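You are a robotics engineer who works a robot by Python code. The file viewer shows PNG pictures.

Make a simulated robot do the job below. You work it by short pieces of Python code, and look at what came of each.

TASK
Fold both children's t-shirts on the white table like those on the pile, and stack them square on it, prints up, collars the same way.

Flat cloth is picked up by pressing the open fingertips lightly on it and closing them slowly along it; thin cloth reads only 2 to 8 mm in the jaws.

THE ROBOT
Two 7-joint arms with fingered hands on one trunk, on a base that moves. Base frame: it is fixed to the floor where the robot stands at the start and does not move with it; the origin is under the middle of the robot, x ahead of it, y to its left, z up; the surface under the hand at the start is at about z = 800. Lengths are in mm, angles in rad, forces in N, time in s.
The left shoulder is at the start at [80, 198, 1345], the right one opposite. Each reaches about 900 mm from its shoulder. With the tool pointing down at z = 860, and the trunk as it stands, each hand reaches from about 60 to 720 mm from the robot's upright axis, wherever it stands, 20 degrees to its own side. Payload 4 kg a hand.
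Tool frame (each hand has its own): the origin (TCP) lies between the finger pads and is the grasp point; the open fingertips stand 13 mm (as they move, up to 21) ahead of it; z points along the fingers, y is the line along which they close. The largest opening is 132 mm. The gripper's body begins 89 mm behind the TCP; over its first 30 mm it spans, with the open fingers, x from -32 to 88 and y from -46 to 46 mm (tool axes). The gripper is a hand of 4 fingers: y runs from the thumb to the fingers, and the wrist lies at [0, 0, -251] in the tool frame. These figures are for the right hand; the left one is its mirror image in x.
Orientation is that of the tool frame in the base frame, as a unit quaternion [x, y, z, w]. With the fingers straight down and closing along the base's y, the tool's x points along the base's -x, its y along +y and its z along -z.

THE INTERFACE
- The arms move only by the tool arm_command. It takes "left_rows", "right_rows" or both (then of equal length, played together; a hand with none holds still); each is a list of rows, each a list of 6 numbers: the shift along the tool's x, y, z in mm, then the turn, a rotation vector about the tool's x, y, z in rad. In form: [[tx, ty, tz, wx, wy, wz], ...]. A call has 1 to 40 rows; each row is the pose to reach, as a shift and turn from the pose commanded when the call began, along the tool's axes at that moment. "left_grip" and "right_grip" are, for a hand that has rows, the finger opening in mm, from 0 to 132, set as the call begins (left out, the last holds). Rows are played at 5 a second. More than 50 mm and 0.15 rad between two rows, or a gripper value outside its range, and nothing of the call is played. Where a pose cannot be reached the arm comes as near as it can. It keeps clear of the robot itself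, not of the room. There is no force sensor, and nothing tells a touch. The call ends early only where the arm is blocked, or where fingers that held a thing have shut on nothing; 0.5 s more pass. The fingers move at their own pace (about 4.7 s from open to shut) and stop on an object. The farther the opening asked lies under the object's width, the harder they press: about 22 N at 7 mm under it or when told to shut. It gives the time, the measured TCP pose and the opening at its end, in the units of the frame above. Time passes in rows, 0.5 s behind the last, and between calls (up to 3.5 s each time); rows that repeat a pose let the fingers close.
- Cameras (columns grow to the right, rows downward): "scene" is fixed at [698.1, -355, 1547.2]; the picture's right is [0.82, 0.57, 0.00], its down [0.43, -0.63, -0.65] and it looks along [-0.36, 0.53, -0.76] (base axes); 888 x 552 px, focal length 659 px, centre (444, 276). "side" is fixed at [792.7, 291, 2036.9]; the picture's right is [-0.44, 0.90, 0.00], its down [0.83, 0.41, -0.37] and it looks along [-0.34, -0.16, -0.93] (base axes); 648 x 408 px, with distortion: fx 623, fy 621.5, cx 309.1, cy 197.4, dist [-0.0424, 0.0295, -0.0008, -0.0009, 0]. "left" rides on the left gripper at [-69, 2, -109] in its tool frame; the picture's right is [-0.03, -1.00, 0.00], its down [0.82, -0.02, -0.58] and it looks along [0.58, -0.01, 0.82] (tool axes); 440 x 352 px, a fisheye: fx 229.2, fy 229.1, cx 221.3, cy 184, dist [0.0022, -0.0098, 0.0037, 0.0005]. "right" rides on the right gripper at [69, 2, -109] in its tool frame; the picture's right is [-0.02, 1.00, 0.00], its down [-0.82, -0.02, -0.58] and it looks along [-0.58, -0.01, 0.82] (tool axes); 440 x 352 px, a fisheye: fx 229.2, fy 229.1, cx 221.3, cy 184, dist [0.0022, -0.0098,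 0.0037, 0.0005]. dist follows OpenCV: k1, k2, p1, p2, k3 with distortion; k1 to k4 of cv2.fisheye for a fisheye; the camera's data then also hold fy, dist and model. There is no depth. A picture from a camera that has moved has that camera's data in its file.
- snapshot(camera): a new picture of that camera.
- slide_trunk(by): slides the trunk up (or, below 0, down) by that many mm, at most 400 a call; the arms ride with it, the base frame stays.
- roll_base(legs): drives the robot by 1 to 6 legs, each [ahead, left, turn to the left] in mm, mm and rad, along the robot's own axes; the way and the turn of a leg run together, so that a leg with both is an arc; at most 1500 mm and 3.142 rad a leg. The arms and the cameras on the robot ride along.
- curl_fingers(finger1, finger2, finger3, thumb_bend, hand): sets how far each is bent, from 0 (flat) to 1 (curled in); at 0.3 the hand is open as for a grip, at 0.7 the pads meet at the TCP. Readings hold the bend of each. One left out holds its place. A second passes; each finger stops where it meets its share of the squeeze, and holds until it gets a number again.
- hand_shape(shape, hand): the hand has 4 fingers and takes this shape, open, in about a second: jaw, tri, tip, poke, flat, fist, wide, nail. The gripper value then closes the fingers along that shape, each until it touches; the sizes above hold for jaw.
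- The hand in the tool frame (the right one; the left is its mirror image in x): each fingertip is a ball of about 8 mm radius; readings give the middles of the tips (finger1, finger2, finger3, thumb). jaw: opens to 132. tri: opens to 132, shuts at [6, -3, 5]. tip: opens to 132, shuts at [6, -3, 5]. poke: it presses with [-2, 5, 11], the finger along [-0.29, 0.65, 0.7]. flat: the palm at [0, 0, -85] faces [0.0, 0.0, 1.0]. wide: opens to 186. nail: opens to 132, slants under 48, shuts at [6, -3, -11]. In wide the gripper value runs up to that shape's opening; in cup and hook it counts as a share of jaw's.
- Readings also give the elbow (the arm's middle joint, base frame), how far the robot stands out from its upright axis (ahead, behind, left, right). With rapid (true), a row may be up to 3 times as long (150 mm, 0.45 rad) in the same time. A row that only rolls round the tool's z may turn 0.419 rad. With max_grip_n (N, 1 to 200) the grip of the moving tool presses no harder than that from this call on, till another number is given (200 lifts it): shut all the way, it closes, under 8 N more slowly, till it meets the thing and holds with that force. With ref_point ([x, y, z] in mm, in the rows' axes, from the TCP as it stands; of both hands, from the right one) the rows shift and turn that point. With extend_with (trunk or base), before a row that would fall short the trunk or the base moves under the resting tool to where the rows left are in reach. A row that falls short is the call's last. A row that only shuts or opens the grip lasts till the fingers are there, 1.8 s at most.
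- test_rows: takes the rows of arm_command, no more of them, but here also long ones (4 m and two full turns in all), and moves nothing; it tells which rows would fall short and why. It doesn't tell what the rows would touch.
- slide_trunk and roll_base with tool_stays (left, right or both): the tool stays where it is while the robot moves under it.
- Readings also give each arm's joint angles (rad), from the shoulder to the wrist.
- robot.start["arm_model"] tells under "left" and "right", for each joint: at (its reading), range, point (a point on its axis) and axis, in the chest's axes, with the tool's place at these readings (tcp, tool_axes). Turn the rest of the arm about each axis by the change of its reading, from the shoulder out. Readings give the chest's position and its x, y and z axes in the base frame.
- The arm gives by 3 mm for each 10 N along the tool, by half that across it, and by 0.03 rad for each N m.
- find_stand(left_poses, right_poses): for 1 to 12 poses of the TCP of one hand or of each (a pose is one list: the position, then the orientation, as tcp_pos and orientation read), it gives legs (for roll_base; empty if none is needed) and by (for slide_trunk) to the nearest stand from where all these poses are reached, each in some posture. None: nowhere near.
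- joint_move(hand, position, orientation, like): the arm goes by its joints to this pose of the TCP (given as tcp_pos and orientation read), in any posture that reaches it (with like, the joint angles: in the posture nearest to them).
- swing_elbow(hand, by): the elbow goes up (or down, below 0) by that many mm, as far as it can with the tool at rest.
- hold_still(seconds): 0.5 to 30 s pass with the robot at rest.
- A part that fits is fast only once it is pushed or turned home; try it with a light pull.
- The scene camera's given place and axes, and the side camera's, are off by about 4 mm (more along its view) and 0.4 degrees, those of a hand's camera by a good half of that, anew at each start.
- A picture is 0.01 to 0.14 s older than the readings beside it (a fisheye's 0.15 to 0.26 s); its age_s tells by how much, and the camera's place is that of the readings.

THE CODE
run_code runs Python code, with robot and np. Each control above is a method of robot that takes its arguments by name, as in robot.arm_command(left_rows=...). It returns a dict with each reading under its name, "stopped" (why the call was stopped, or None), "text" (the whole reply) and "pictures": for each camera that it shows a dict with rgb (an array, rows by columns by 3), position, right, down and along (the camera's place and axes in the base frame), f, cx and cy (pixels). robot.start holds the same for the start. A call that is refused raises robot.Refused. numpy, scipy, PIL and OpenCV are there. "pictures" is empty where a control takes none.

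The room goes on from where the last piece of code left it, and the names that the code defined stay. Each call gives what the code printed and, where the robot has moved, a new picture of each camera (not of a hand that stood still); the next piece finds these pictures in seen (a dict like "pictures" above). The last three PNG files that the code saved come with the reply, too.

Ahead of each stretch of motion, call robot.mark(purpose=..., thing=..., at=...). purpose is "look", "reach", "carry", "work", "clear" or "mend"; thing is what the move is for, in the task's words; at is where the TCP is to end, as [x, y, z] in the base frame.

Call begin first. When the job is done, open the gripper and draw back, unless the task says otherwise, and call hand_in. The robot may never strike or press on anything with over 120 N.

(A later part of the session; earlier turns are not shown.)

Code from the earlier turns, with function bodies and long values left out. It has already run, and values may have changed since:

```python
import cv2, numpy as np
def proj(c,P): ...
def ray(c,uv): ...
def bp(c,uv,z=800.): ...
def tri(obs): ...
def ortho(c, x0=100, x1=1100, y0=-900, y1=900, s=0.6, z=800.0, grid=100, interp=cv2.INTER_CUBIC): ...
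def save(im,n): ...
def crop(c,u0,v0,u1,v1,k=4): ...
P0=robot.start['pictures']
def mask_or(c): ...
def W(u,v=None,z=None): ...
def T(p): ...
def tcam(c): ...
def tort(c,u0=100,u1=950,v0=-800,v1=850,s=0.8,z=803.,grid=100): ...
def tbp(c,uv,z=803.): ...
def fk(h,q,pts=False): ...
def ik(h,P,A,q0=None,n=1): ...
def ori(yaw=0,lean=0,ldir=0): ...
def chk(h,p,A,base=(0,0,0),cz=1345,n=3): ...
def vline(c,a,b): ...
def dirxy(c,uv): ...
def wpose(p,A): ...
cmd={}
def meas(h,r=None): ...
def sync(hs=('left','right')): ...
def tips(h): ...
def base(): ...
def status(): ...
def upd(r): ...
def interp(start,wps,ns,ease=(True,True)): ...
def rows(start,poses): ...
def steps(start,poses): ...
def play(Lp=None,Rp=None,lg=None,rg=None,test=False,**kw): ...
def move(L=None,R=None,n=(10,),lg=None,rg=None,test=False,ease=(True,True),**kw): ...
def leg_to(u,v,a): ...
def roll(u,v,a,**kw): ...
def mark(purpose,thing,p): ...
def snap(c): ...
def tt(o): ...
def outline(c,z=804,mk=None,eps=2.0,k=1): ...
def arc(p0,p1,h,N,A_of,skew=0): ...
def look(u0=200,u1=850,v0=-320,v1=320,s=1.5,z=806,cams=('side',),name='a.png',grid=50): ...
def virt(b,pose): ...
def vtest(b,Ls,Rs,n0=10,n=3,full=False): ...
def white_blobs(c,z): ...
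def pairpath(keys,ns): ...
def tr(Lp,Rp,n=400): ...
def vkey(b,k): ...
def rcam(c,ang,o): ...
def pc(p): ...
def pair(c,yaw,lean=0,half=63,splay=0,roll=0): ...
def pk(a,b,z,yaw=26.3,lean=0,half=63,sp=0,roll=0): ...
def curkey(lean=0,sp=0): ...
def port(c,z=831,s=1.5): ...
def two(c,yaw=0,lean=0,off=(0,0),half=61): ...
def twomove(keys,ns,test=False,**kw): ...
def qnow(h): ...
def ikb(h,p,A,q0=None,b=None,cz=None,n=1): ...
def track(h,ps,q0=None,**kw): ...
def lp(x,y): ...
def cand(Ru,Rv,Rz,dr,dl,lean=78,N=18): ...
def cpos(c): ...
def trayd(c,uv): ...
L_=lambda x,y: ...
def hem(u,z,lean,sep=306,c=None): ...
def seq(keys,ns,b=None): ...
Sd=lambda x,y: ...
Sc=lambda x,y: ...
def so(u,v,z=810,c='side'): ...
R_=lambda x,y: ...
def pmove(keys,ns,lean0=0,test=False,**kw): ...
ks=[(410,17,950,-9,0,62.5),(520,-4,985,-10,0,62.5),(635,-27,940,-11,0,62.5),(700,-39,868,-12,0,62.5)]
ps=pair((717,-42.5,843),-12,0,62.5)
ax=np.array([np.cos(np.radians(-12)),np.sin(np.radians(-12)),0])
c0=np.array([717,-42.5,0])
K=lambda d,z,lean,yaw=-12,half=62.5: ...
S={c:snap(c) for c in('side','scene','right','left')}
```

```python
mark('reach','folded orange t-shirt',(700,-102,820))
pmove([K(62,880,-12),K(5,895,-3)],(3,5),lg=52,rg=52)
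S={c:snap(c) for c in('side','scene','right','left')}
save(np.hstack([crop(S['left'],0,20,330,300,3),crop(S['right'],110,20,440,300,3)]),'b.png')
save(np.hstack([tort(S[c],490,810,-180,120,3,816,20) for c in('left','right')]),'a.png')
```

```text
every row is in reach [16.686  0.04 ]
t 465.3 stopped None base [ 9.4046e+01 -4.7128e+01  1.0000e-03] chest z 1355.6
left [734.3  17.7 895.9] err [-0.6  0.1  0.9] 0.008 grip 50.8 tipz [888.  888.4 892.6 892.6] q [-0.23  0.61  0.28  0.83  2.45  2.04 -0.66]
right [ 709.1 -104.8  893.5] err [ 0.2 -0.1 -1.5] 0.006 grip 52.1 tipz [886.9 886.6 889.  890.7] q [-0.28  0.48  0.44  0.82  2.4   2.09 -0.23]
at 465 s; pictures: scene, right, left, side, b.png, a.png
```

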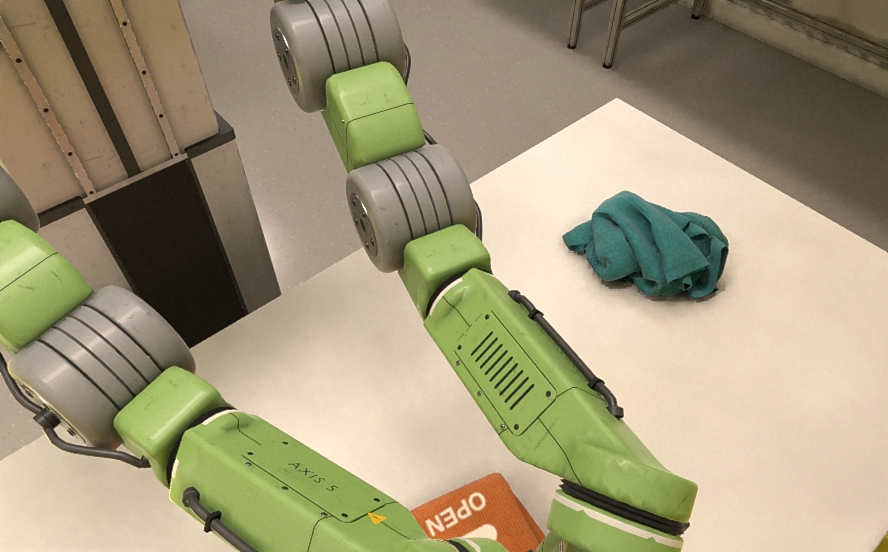

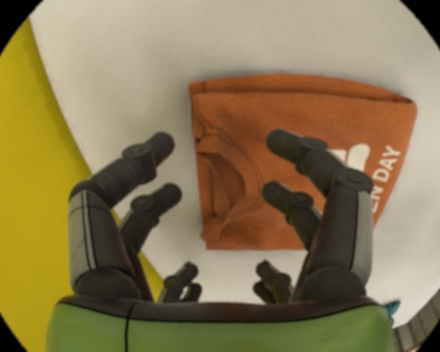

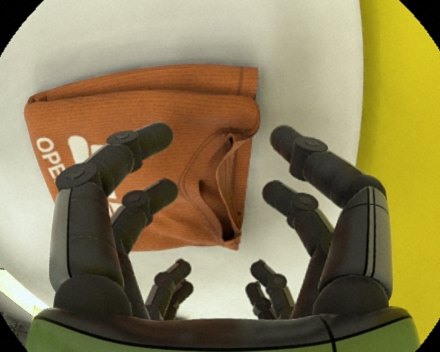

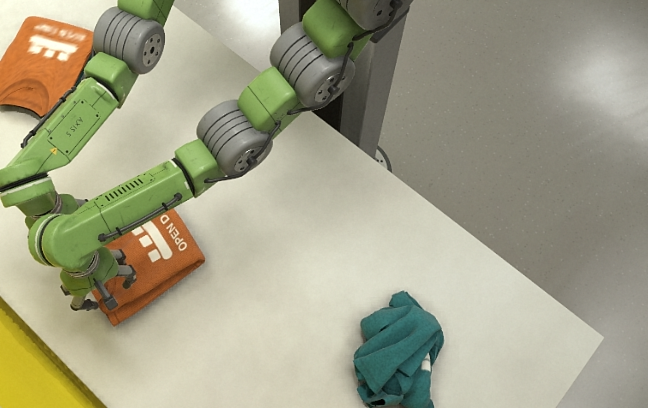

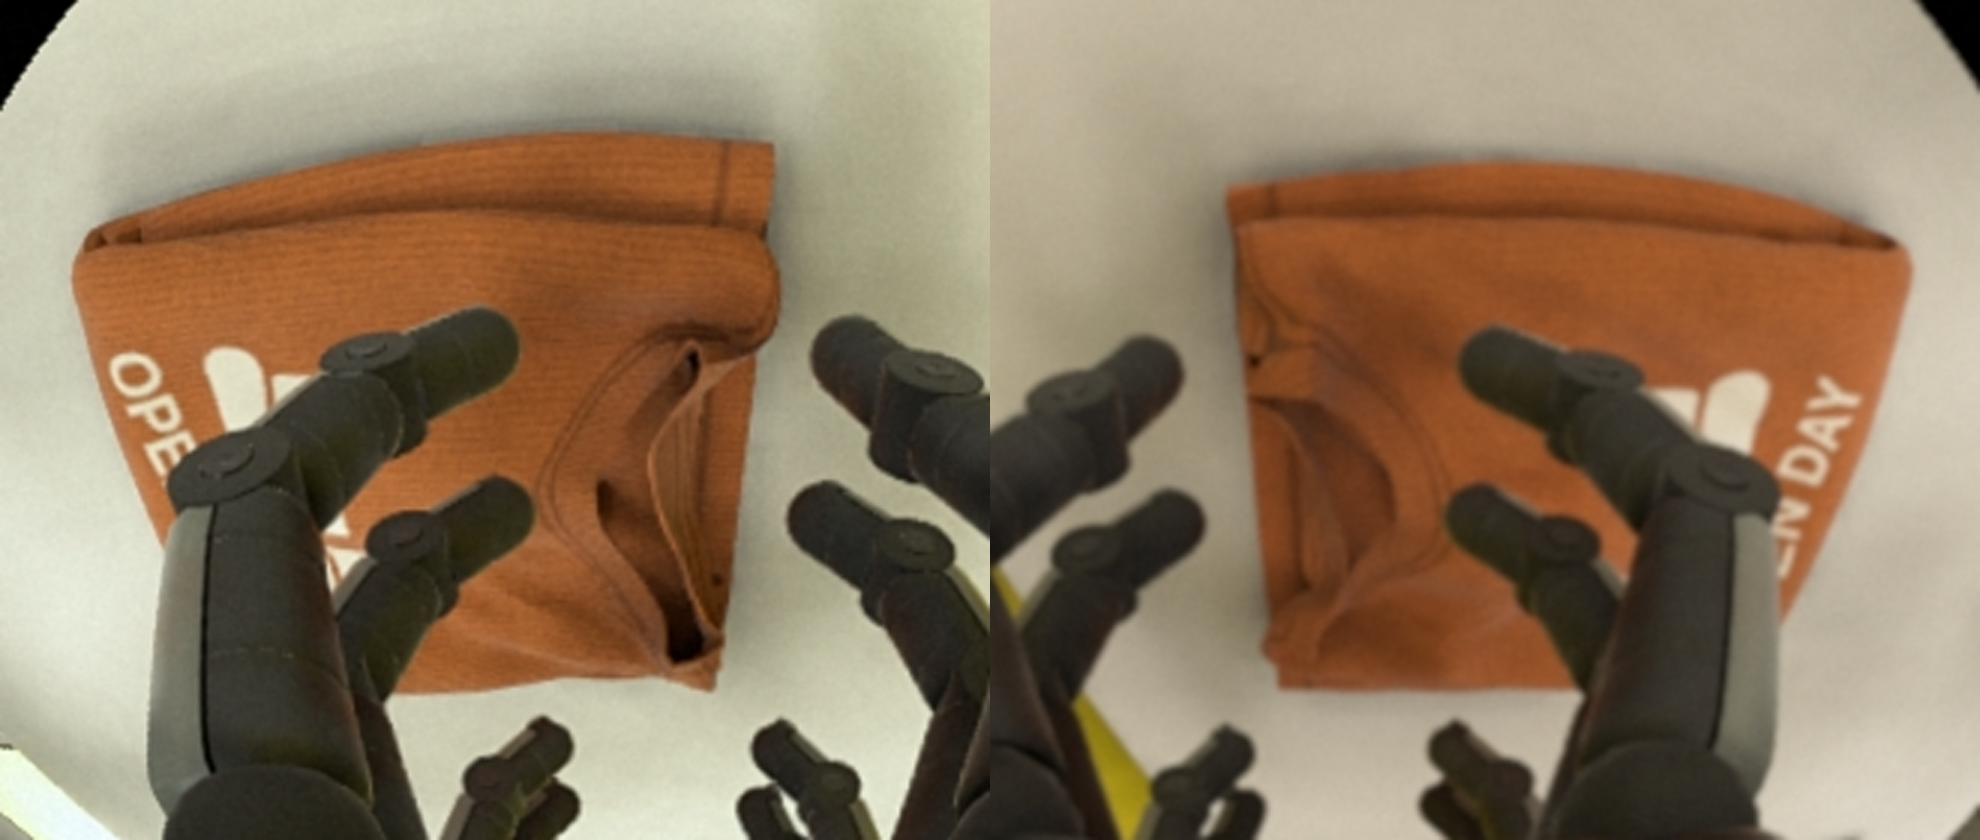

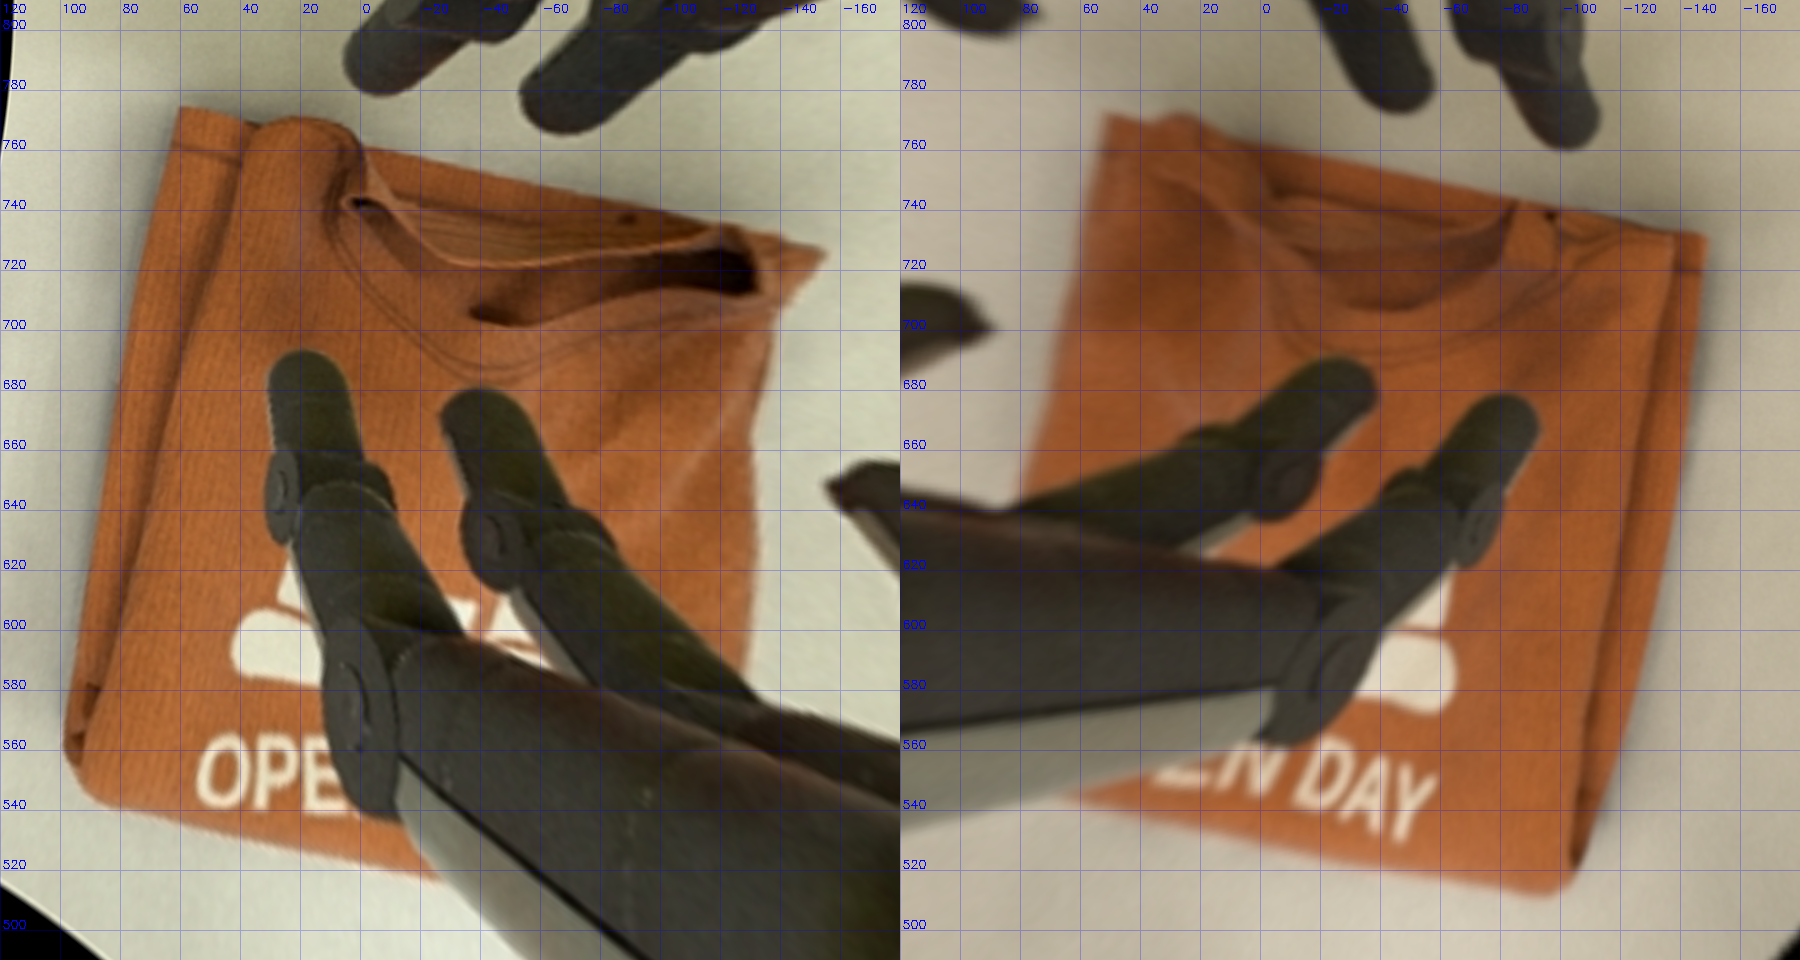

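```python
c0=np.array([717.4,-40.5,0])
pmove([K(-4,845,2,half=66),K(-4,817,3,half=66)],(4,4),lg=51,rg=51)
S={c:snap(c) for c in('right','left')}
a_=np.hstack([crop(S['left'],90,60,350,320,3),crop(S['right'],90,60,350,320,3)])
k=K(-25,817,3,half=66); ps=pair(k[:3],*k[3:])
move([ps[0],ps[0]],[ps[1],ps[1]],n=(8,3),lg=0,rg=0,ease=(False,True)); status()
S={c:snap(c) for c in('right','left')}
b_=np.hstack([crop(S['left'],90,60,350,320,3),crop(S['right'],90,60,350,320,3)])
mark('carry','folded orange t-shirt to the pile',pk(150,-58,868)[:3])
pmove([K(-35,885,0,half=66)],(6,))
S={c:snap(c) for c in('right','left')}
save(np.vstack([a_,b_]),'a.png'); save(np.hstack([crop(S['left'],0,30,350,320,2.6),crop(S['right'],90,30,440,320,2.6)]),'b.png')
```

```text
every row is in reach [15.823  0.028]
t 467.3 stopped None base [ 9.4046e+01 -4.7128e+01  1.0000e-03] chest z 1355.9
left [728.   24.3 821.4] err [ 0.8 -0.6  4.4] 0.009 grip 51.2 tipz [818.3 817.3 815.1 815.4] q [-0.22  0.92 -0.04  0.48  2.63  1.68 -0.49]
right [ 700.9 -104.2  819. ] err [1.2 0.1 2. ] 0.002 grip 52.1 tipz [815.7 815.6 812.2 811.7] q [-0.26  0.69  0.16  0.61  2.6   1.81 -0.11]
t 470.0 stopped None base [ 9.4046e+01 -4.7128e+01  1.0000e-03] chest z 1355.6
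left [707.4  28.7 821.8] err [ 0.8 -0.5  4.8] 0.004 grip 12.9 tipz [819.1 818.9 817.  818.6] q [-0.22  0.7   0.1   0.67  2.56  1.85 -0.57]
right [680.7 -99.8 819.7] err [1.5 0.  2.7] 0.004 grip 13.2 tipz [816.  815.9 814.6 813.7] q [-0.27  0.55  0.26  0.72  2.55  1.91 -0.14]
every row is in reach [1.5544e+01 1.2000e-02]
t 471.9 stopped None base [ 9.4046e+01 -4.7128e+01  1.0000e-03] chest z 1355.6
left [696.3  31.1 885.8] err [-0.5 -0.2  0.8] 0.006 grip 12.2 tipz [883.3 882.  881.3 883.1] q [-0.22  0.46  0.37  0.92  2.38  2.17 -0.75]
right [669.2 -97.5 884. ] err [-0.2  0.3 -1. ] 0.009 grip 12.5 tipz [881.8 879.4 878.7 879.6] q [-0.3   0.35  0.5   0.9   2.36  2.2  -0.26]
at 472 s; pictures: scene, right, left, side, a.png, b.png
```

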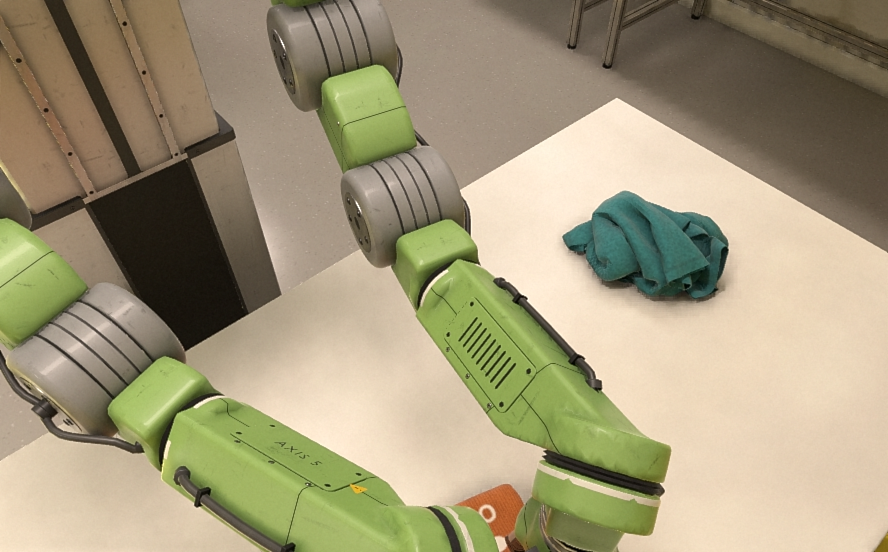

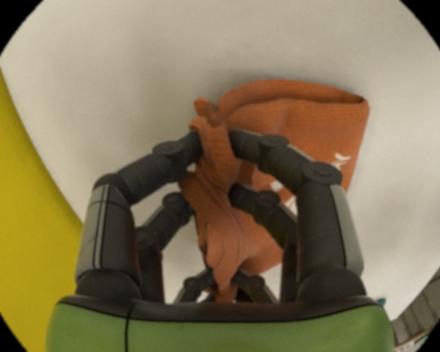

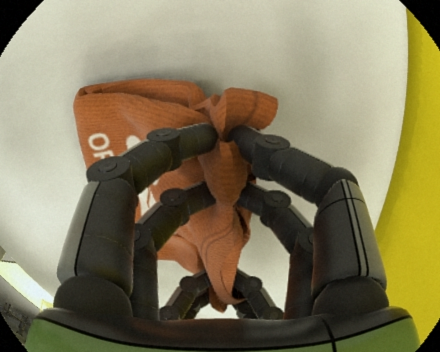

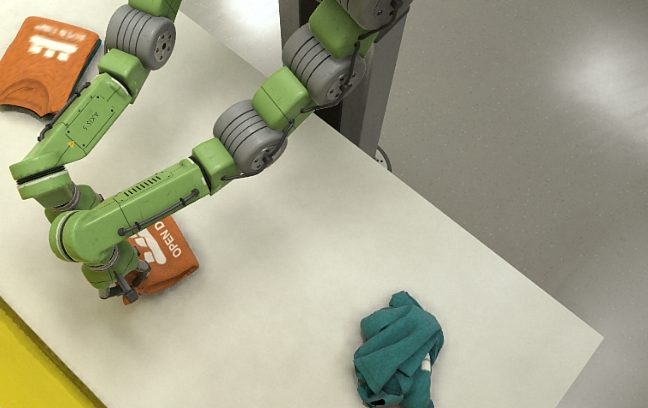

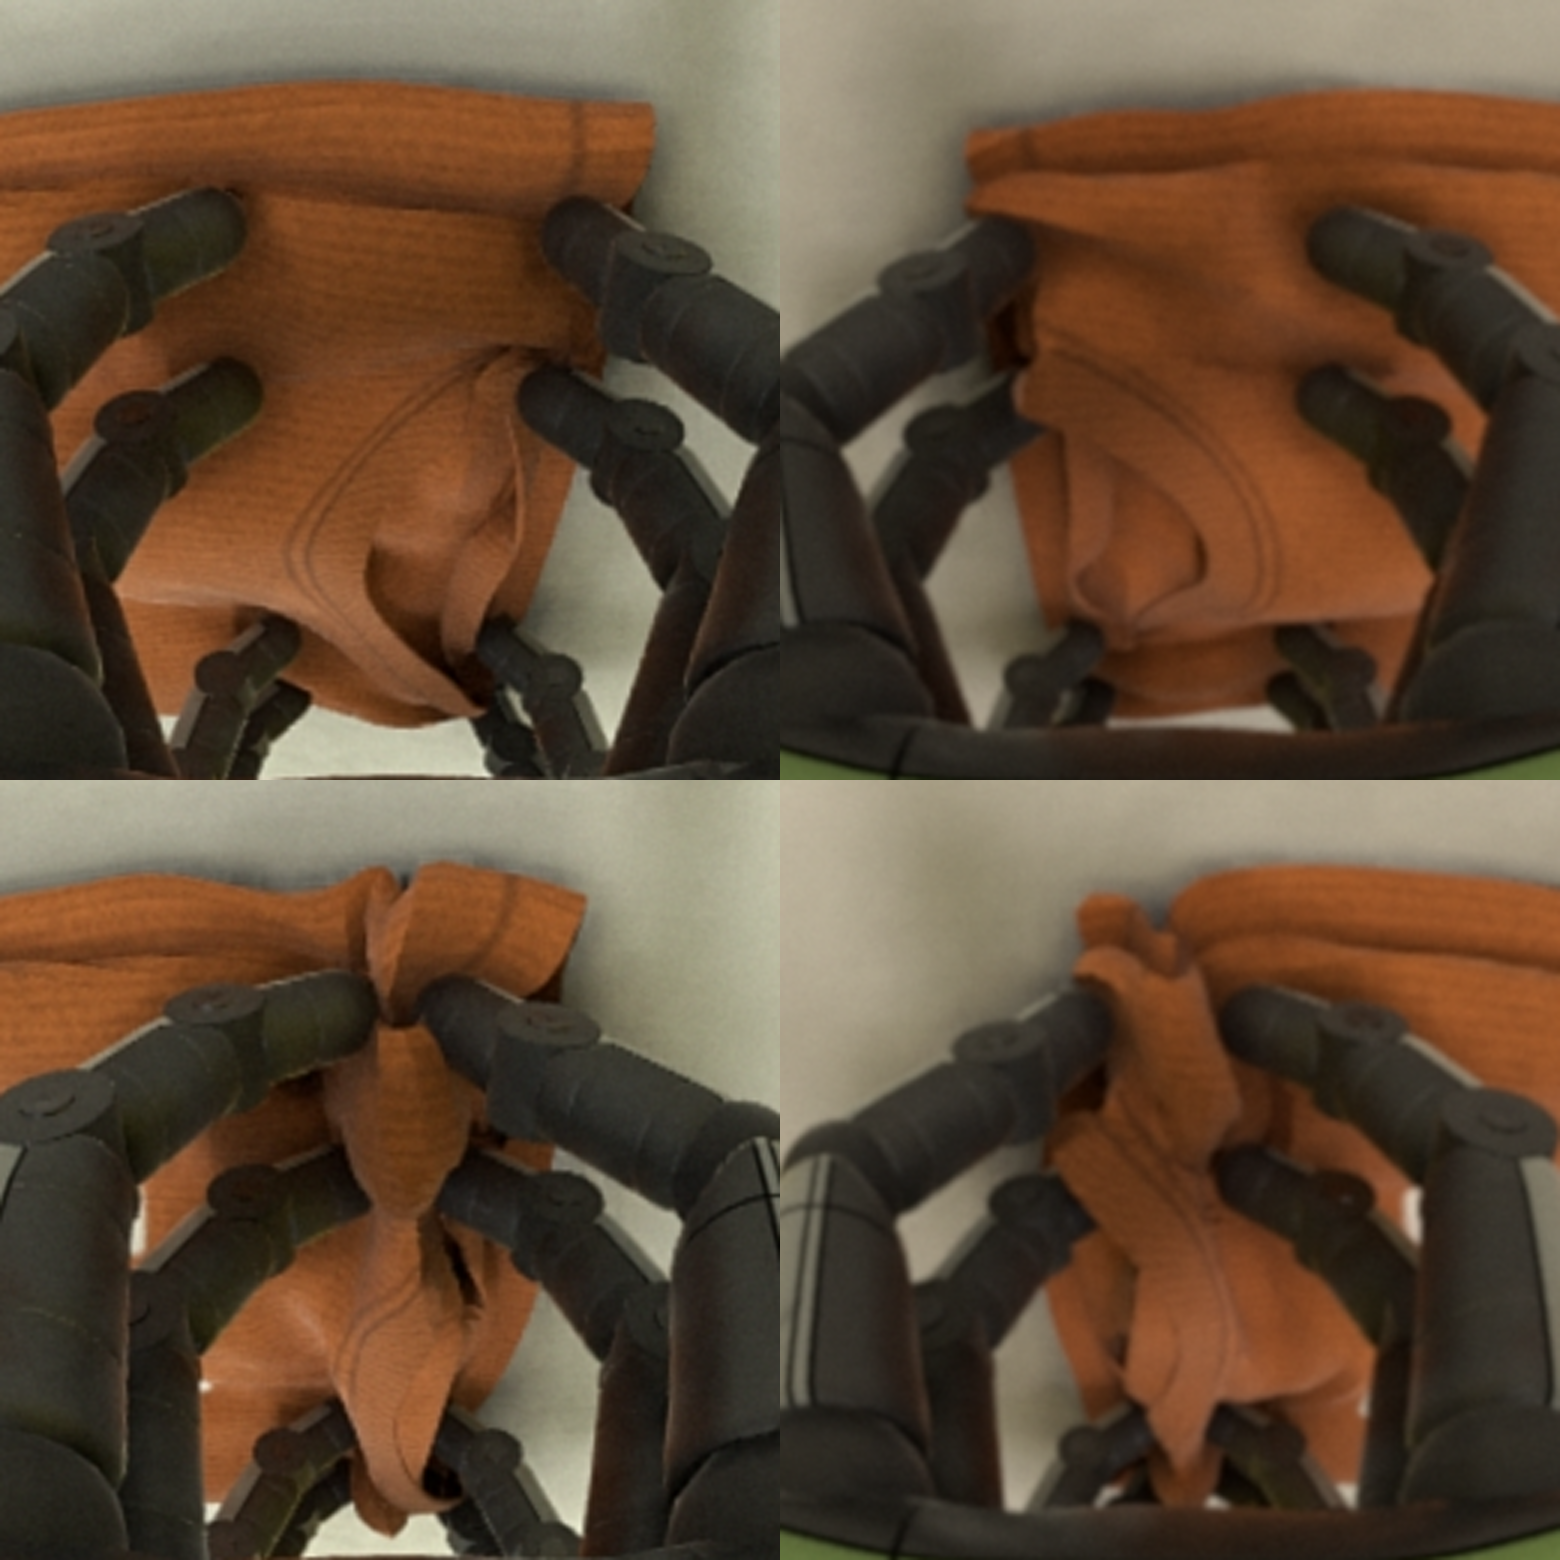

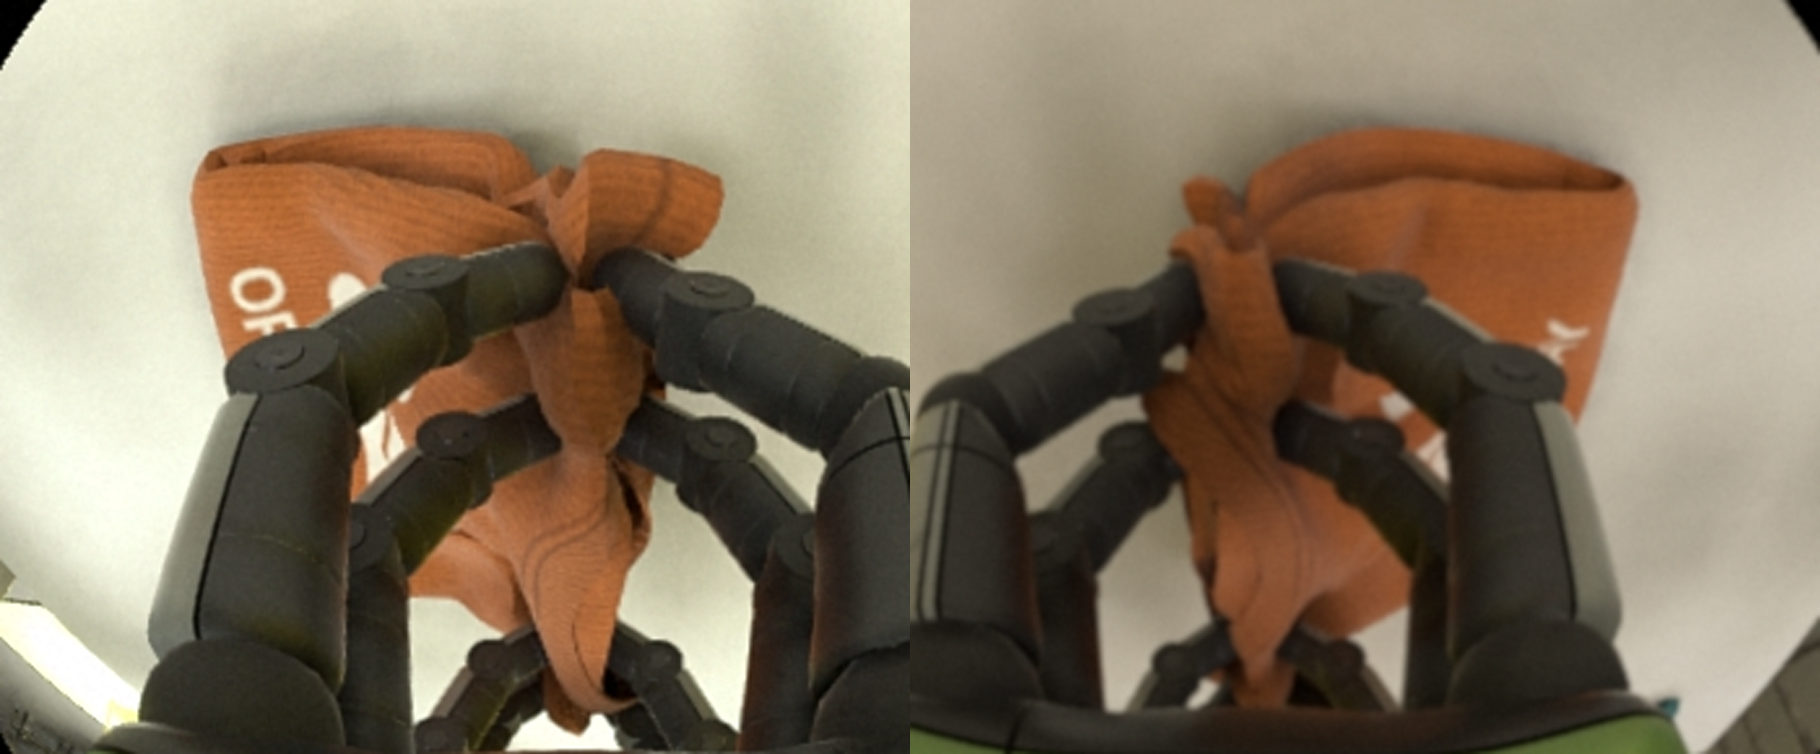

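```python
upd(robot.slide_trunk(by=65)); sync(); status()
B=(95,-430,0)
k0=curkey(); print(k0)
k1=vkey(B,pk(-12,5,1035,half=66)); print(k1)
Lp,Rp=pairpath([k0,(600,-40,1020,-8,0,66,0,0)[:len(k0)],tuple(k1)[:len(k0)]],(5,12))
t_=tr(Lp,Rp); print(t_,steps(cmd['left'],Lp),steps(cmd['right'],Rp))
if t_.startswith('every row'):
    r=play(Lp,Rp); status()
    save(crop(snap('scene'),60,200,500,552,2.5),'b.png')
```

```text
t 476.9 stopped None base [ 9.4046e+01 -4.7128e+01  1.0000e-03] chest z 1420.5
left [696.2  31.1 950.3] err [0. 0. 0.] 0.0 grip 12.2 tipz [947.8 946.6 945.8 947.6] q [-0.22  0.46  0.37  0.92  2.38  2.17 -0.75]
right [669.5 -97.5 947.8] err [0. 0. 0.] 0.0 grip 12.5 tipz [945.6 943.2 942.5 943.4] q [-0.3   0.35  0.51  0.9   2.37  2.19 -0.26]
(np.float64(682.8482728395268), np.float64(-33.2181995309092), np.float64(949.05), np.float64(-11.688885743009727), 0, np.float64(65.68527232188355), 0, np.float64(1.090412589715128))
(np.float64(369.1899061742516), np.float64(-179.392561097212), np.float64(1035.0000000000002), np.float64(26.357295779513084), 0, 66, 0, 0)
every row is in reach (np.float64(33.34441585504642), 0.06831303888813076) (np.float64(26.901575309218686), 0.06831303888813076)
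t 481.1 stopped None base [ 9.4046e+01 -4.7128e+01  1.0000e-03] chest z 1419.4
left [ 339.5 -121.4 1035.3] err [-0.4 -1.1  0.3] 0.008 grip 12.2 tipz [1032.9 1031.4 1031.5 1032.1] q [-1.03 -0.65  1.3   1.41  1.82  2.88  0.17]
right [ 398.3 -240.7 1035.3] err [-0.2 -2.1  0.3] 0.006 grip 12.2 tipz [1032.9 1032.3 1030.3 1032.4] q [-0.03 -1.13  1.41  1.71  2.06  2.62 -1.52]
at 481 s; pictures: scene, right, left, side, b.png
```

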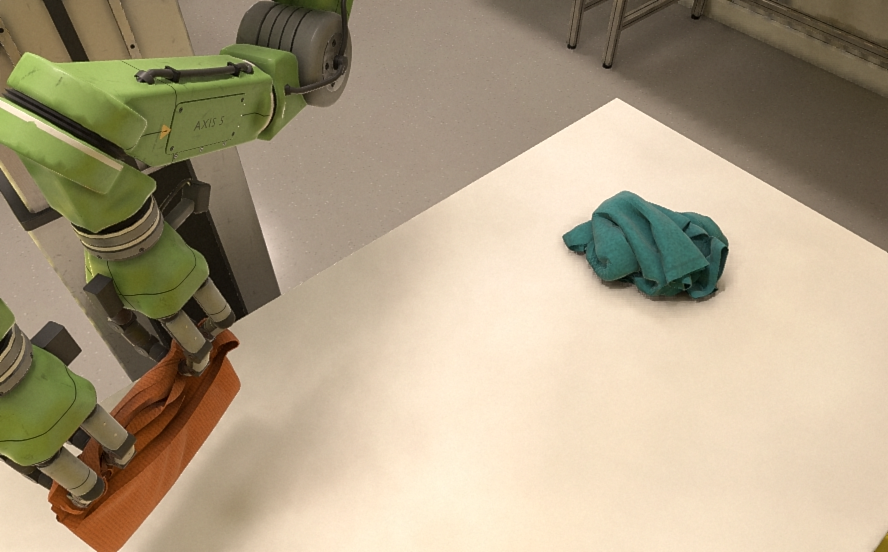

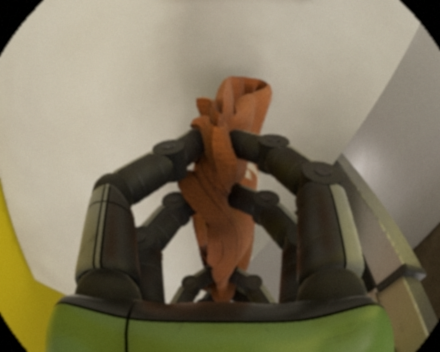

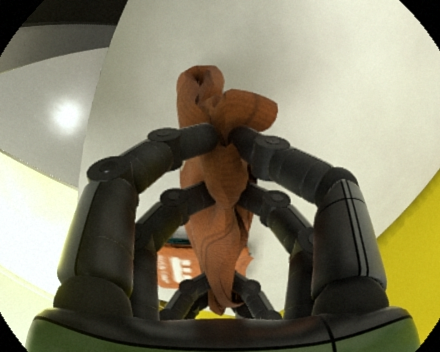

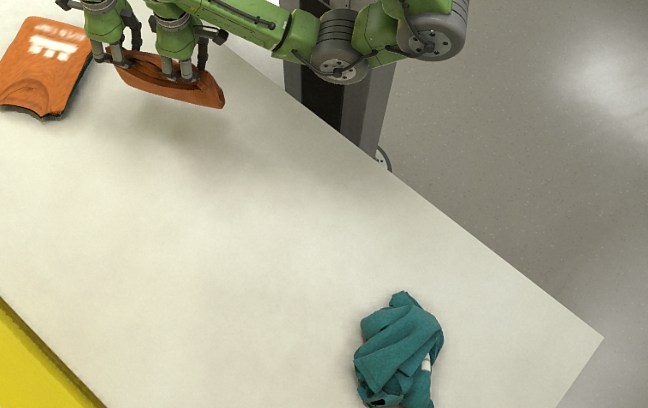

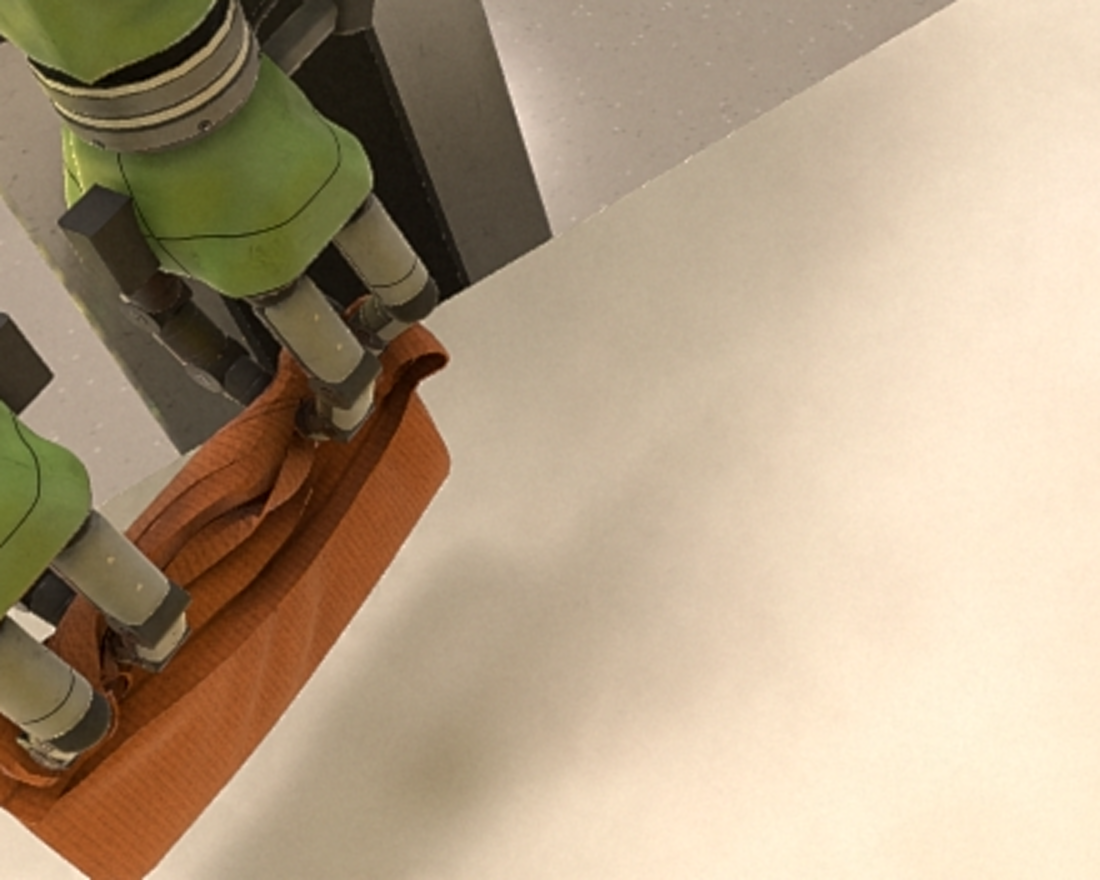

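```python
S={c:snap(c) for c in('side','scene','right','left')}
print(tt([(S['scene'],(240,387)),(S['side'],(223,107))]))
PB=S['side']
save(np.hstack([port(P0['side'],s=2.2),port(S['side'],s=2.2)]),'a.png')
roll(*B); status()
```

```text
(array([310.8, -88.2, 887.1]), [array([-4.4, -2.6]), array([-0.5,  2.7])])
t 485.6 stopped None base [ 9.20800e+01 -4.31555e+02 -8.00000e-03] chest z 1419.4
left [ 337.9 -500.2 1036.1] err [0. 0. 0.] 0.0 grip 12.2 tipz [1033.7 1032.3 1032.3 1032.8] q [-1.03 -0.65  1.31  1.4   1.82  2.88  0.18]
right [ 396.1 -619.6 1035.5] err [0. 0. 0.] 0.0 grip 12.2 tipz [1033.2 1032.5 1030.4 1032.6] q [-0.03 -1.13  1.41  1.71  2.07  2.62 -1.52]
at 486 s; pictures: scene, right, left, side, a.png
```

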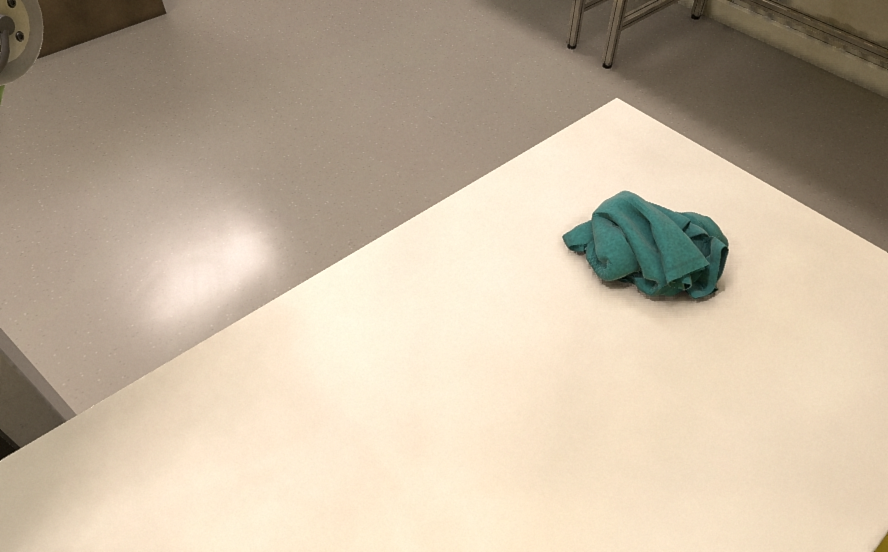

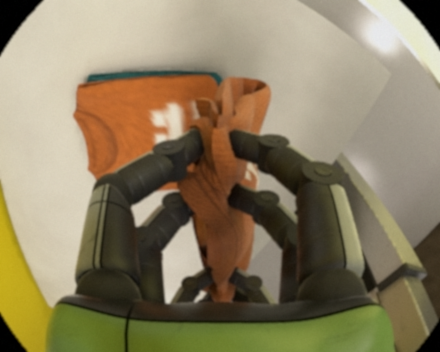

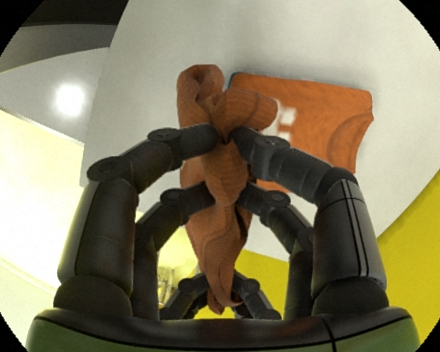

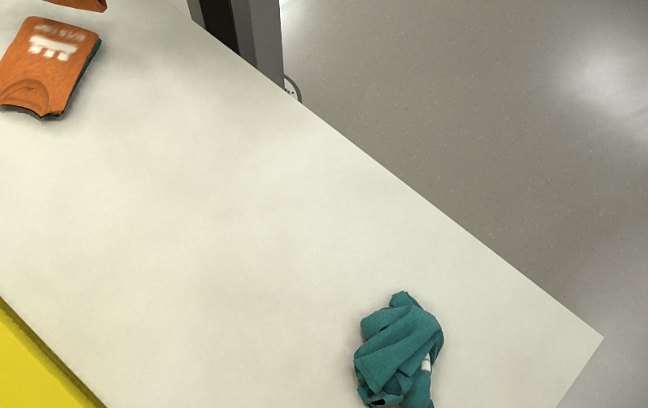

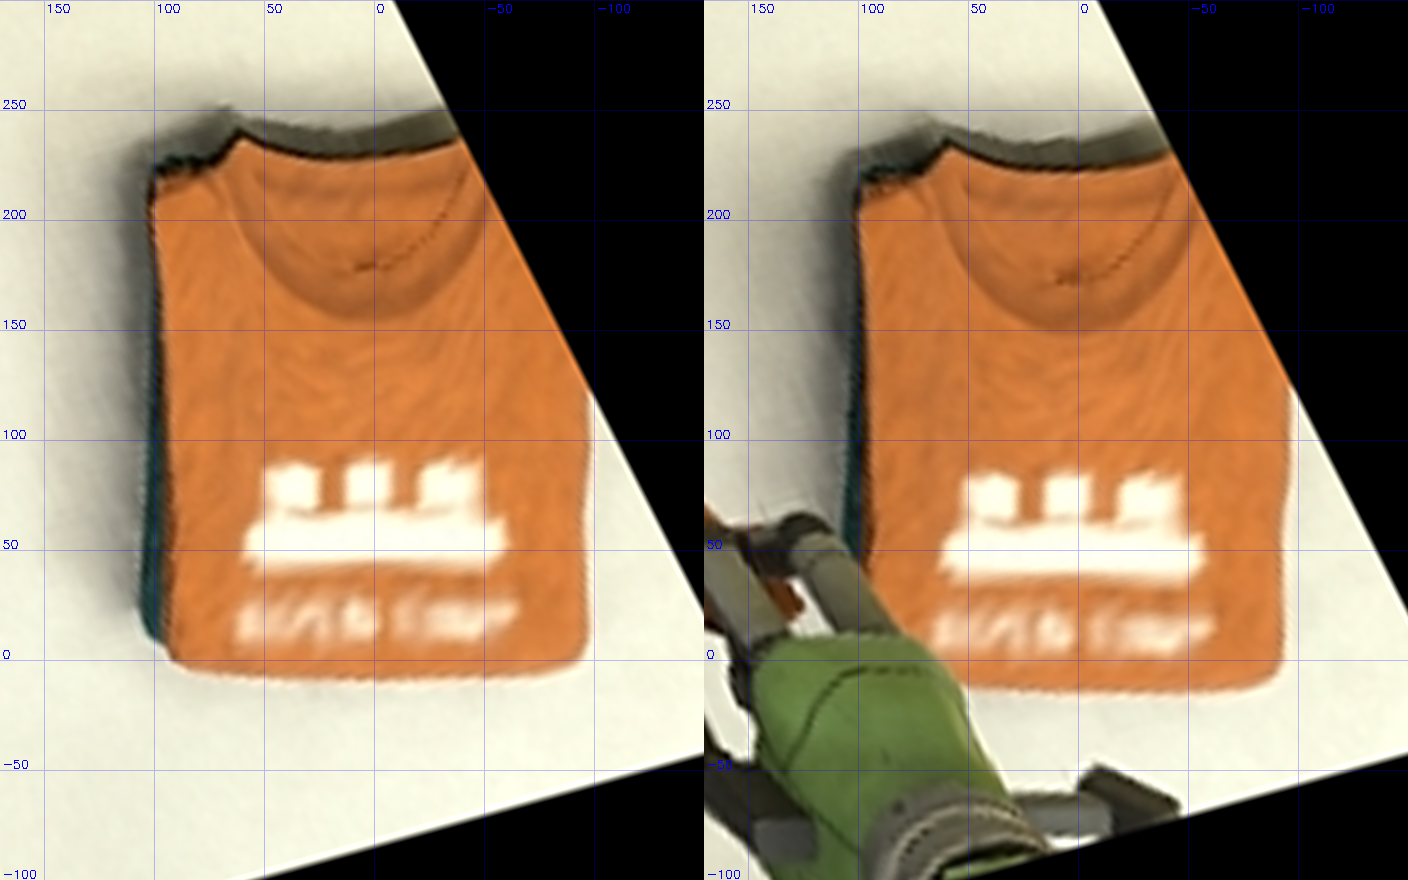

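```python
rr=robot.snapshot(camera='left')
if 'left_tcp_pos' in rr: upd(rr); sync(); status()
S={c:snap(c) for c in('side','right','left')}
save(np.hstack([port(S['left'],s=2.2),port(S['right'],s=2.2)]),'a.png')
save(np.hstack([crop(S['left'],150,40,310,200,5),crop(S['right'],170,50,330,210,5)]),'b.png'); save(crop(S['side'],20,0,140,70,8),'c.png')
print(pc(cmd['left'][0]),pc(cmd['right'][0]),pc(cpos(S['left'])),pc(cpos(S['right'])))
```

```text
[ -15.   75. 1036.] [ -12.  -58. 1036.] [ -21.  141. 1144.] [ -14. -131. 1144.]
at 486 s; pictures: a.png, b.png, c.png
```

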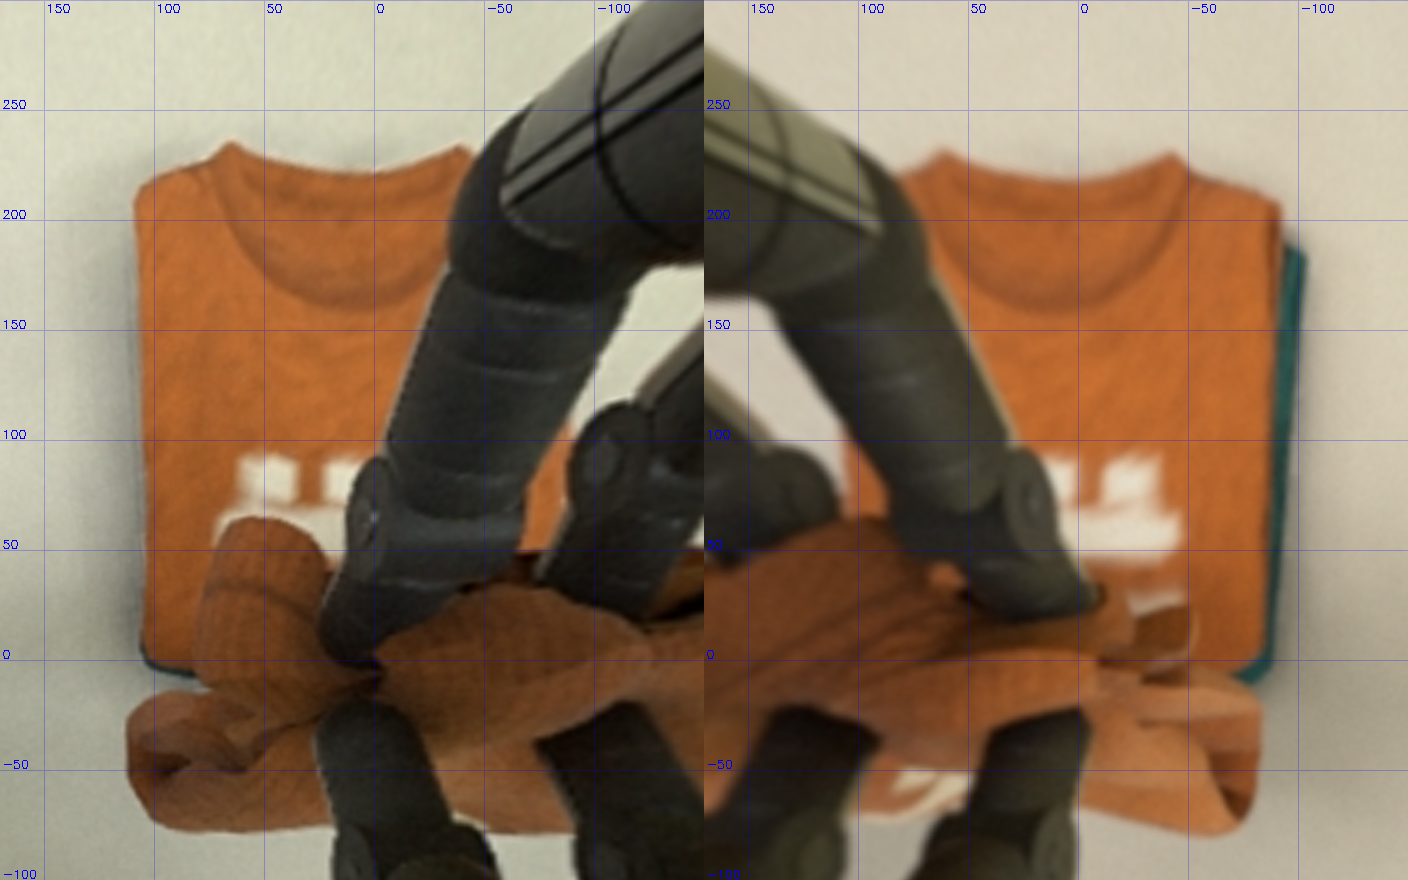

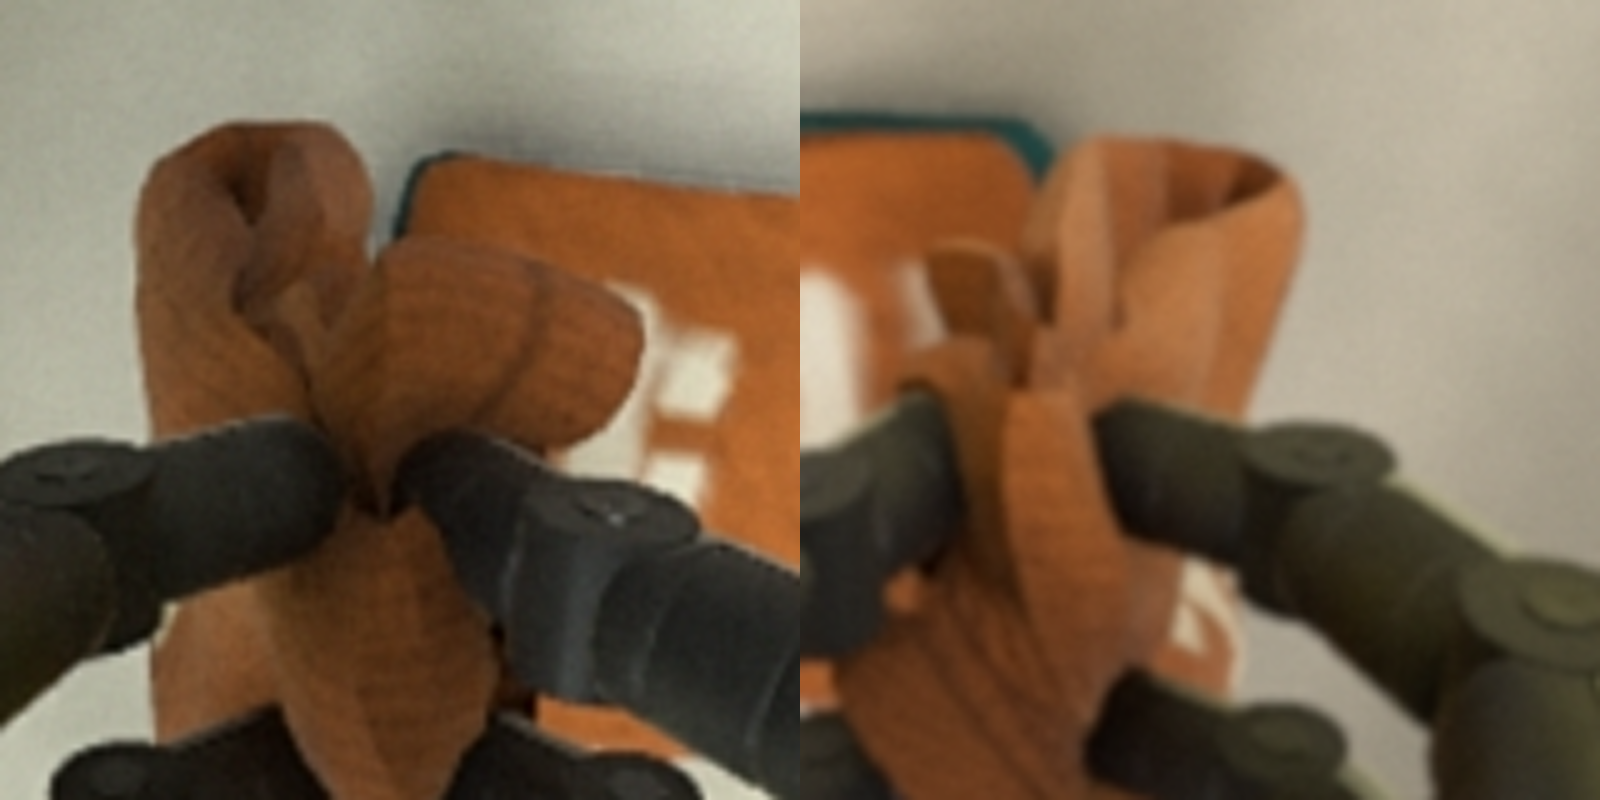

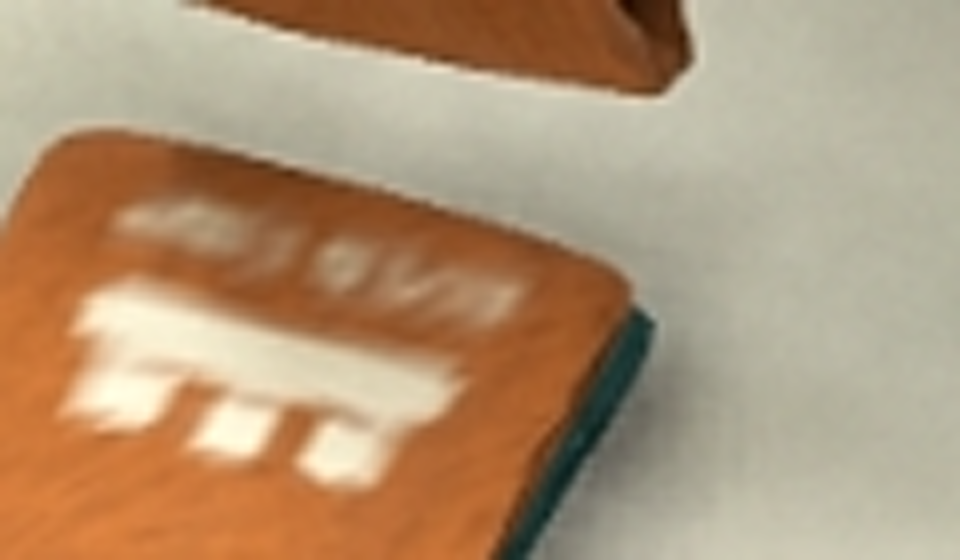

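```python
for uvL,uvS in(((197,65),(102.5,11.5)),((205,65),(102.5,11.5)),((190,68),(106,7))):
    p,e=tt([(S['left'],uvL),(S['side'],uvS)]); print(pc(p),e)
ks=[curkey(),pk(24,4,1012,25.8,half=66),pk(30,4,995,25.8,half=66),pk(85,5,975,25.8,4,half=66),pk(130,6,930,25.8,6,half=66),pk(155,7,885,25.8,4,half=66),pk(161,7,858,25.8,3,half=66)]
Lp,Rp=pairpath(ks,(4,2,4,3,3,3)); print(tr(Lp,Rp))
```

```text
[-42. 111. 878.] [array([3.4, 3.7]), array([ 2.4, -0.9])]
[-35. 114. 887.] [array([1.7, 2. ]), array([ 1.3, -0.4])]
[-53. 111. 879.] [array([0.8, 0.9]), array([ 0.6, -0.3])]
every row is in reach
at 486 s; pictures: scene, side
```

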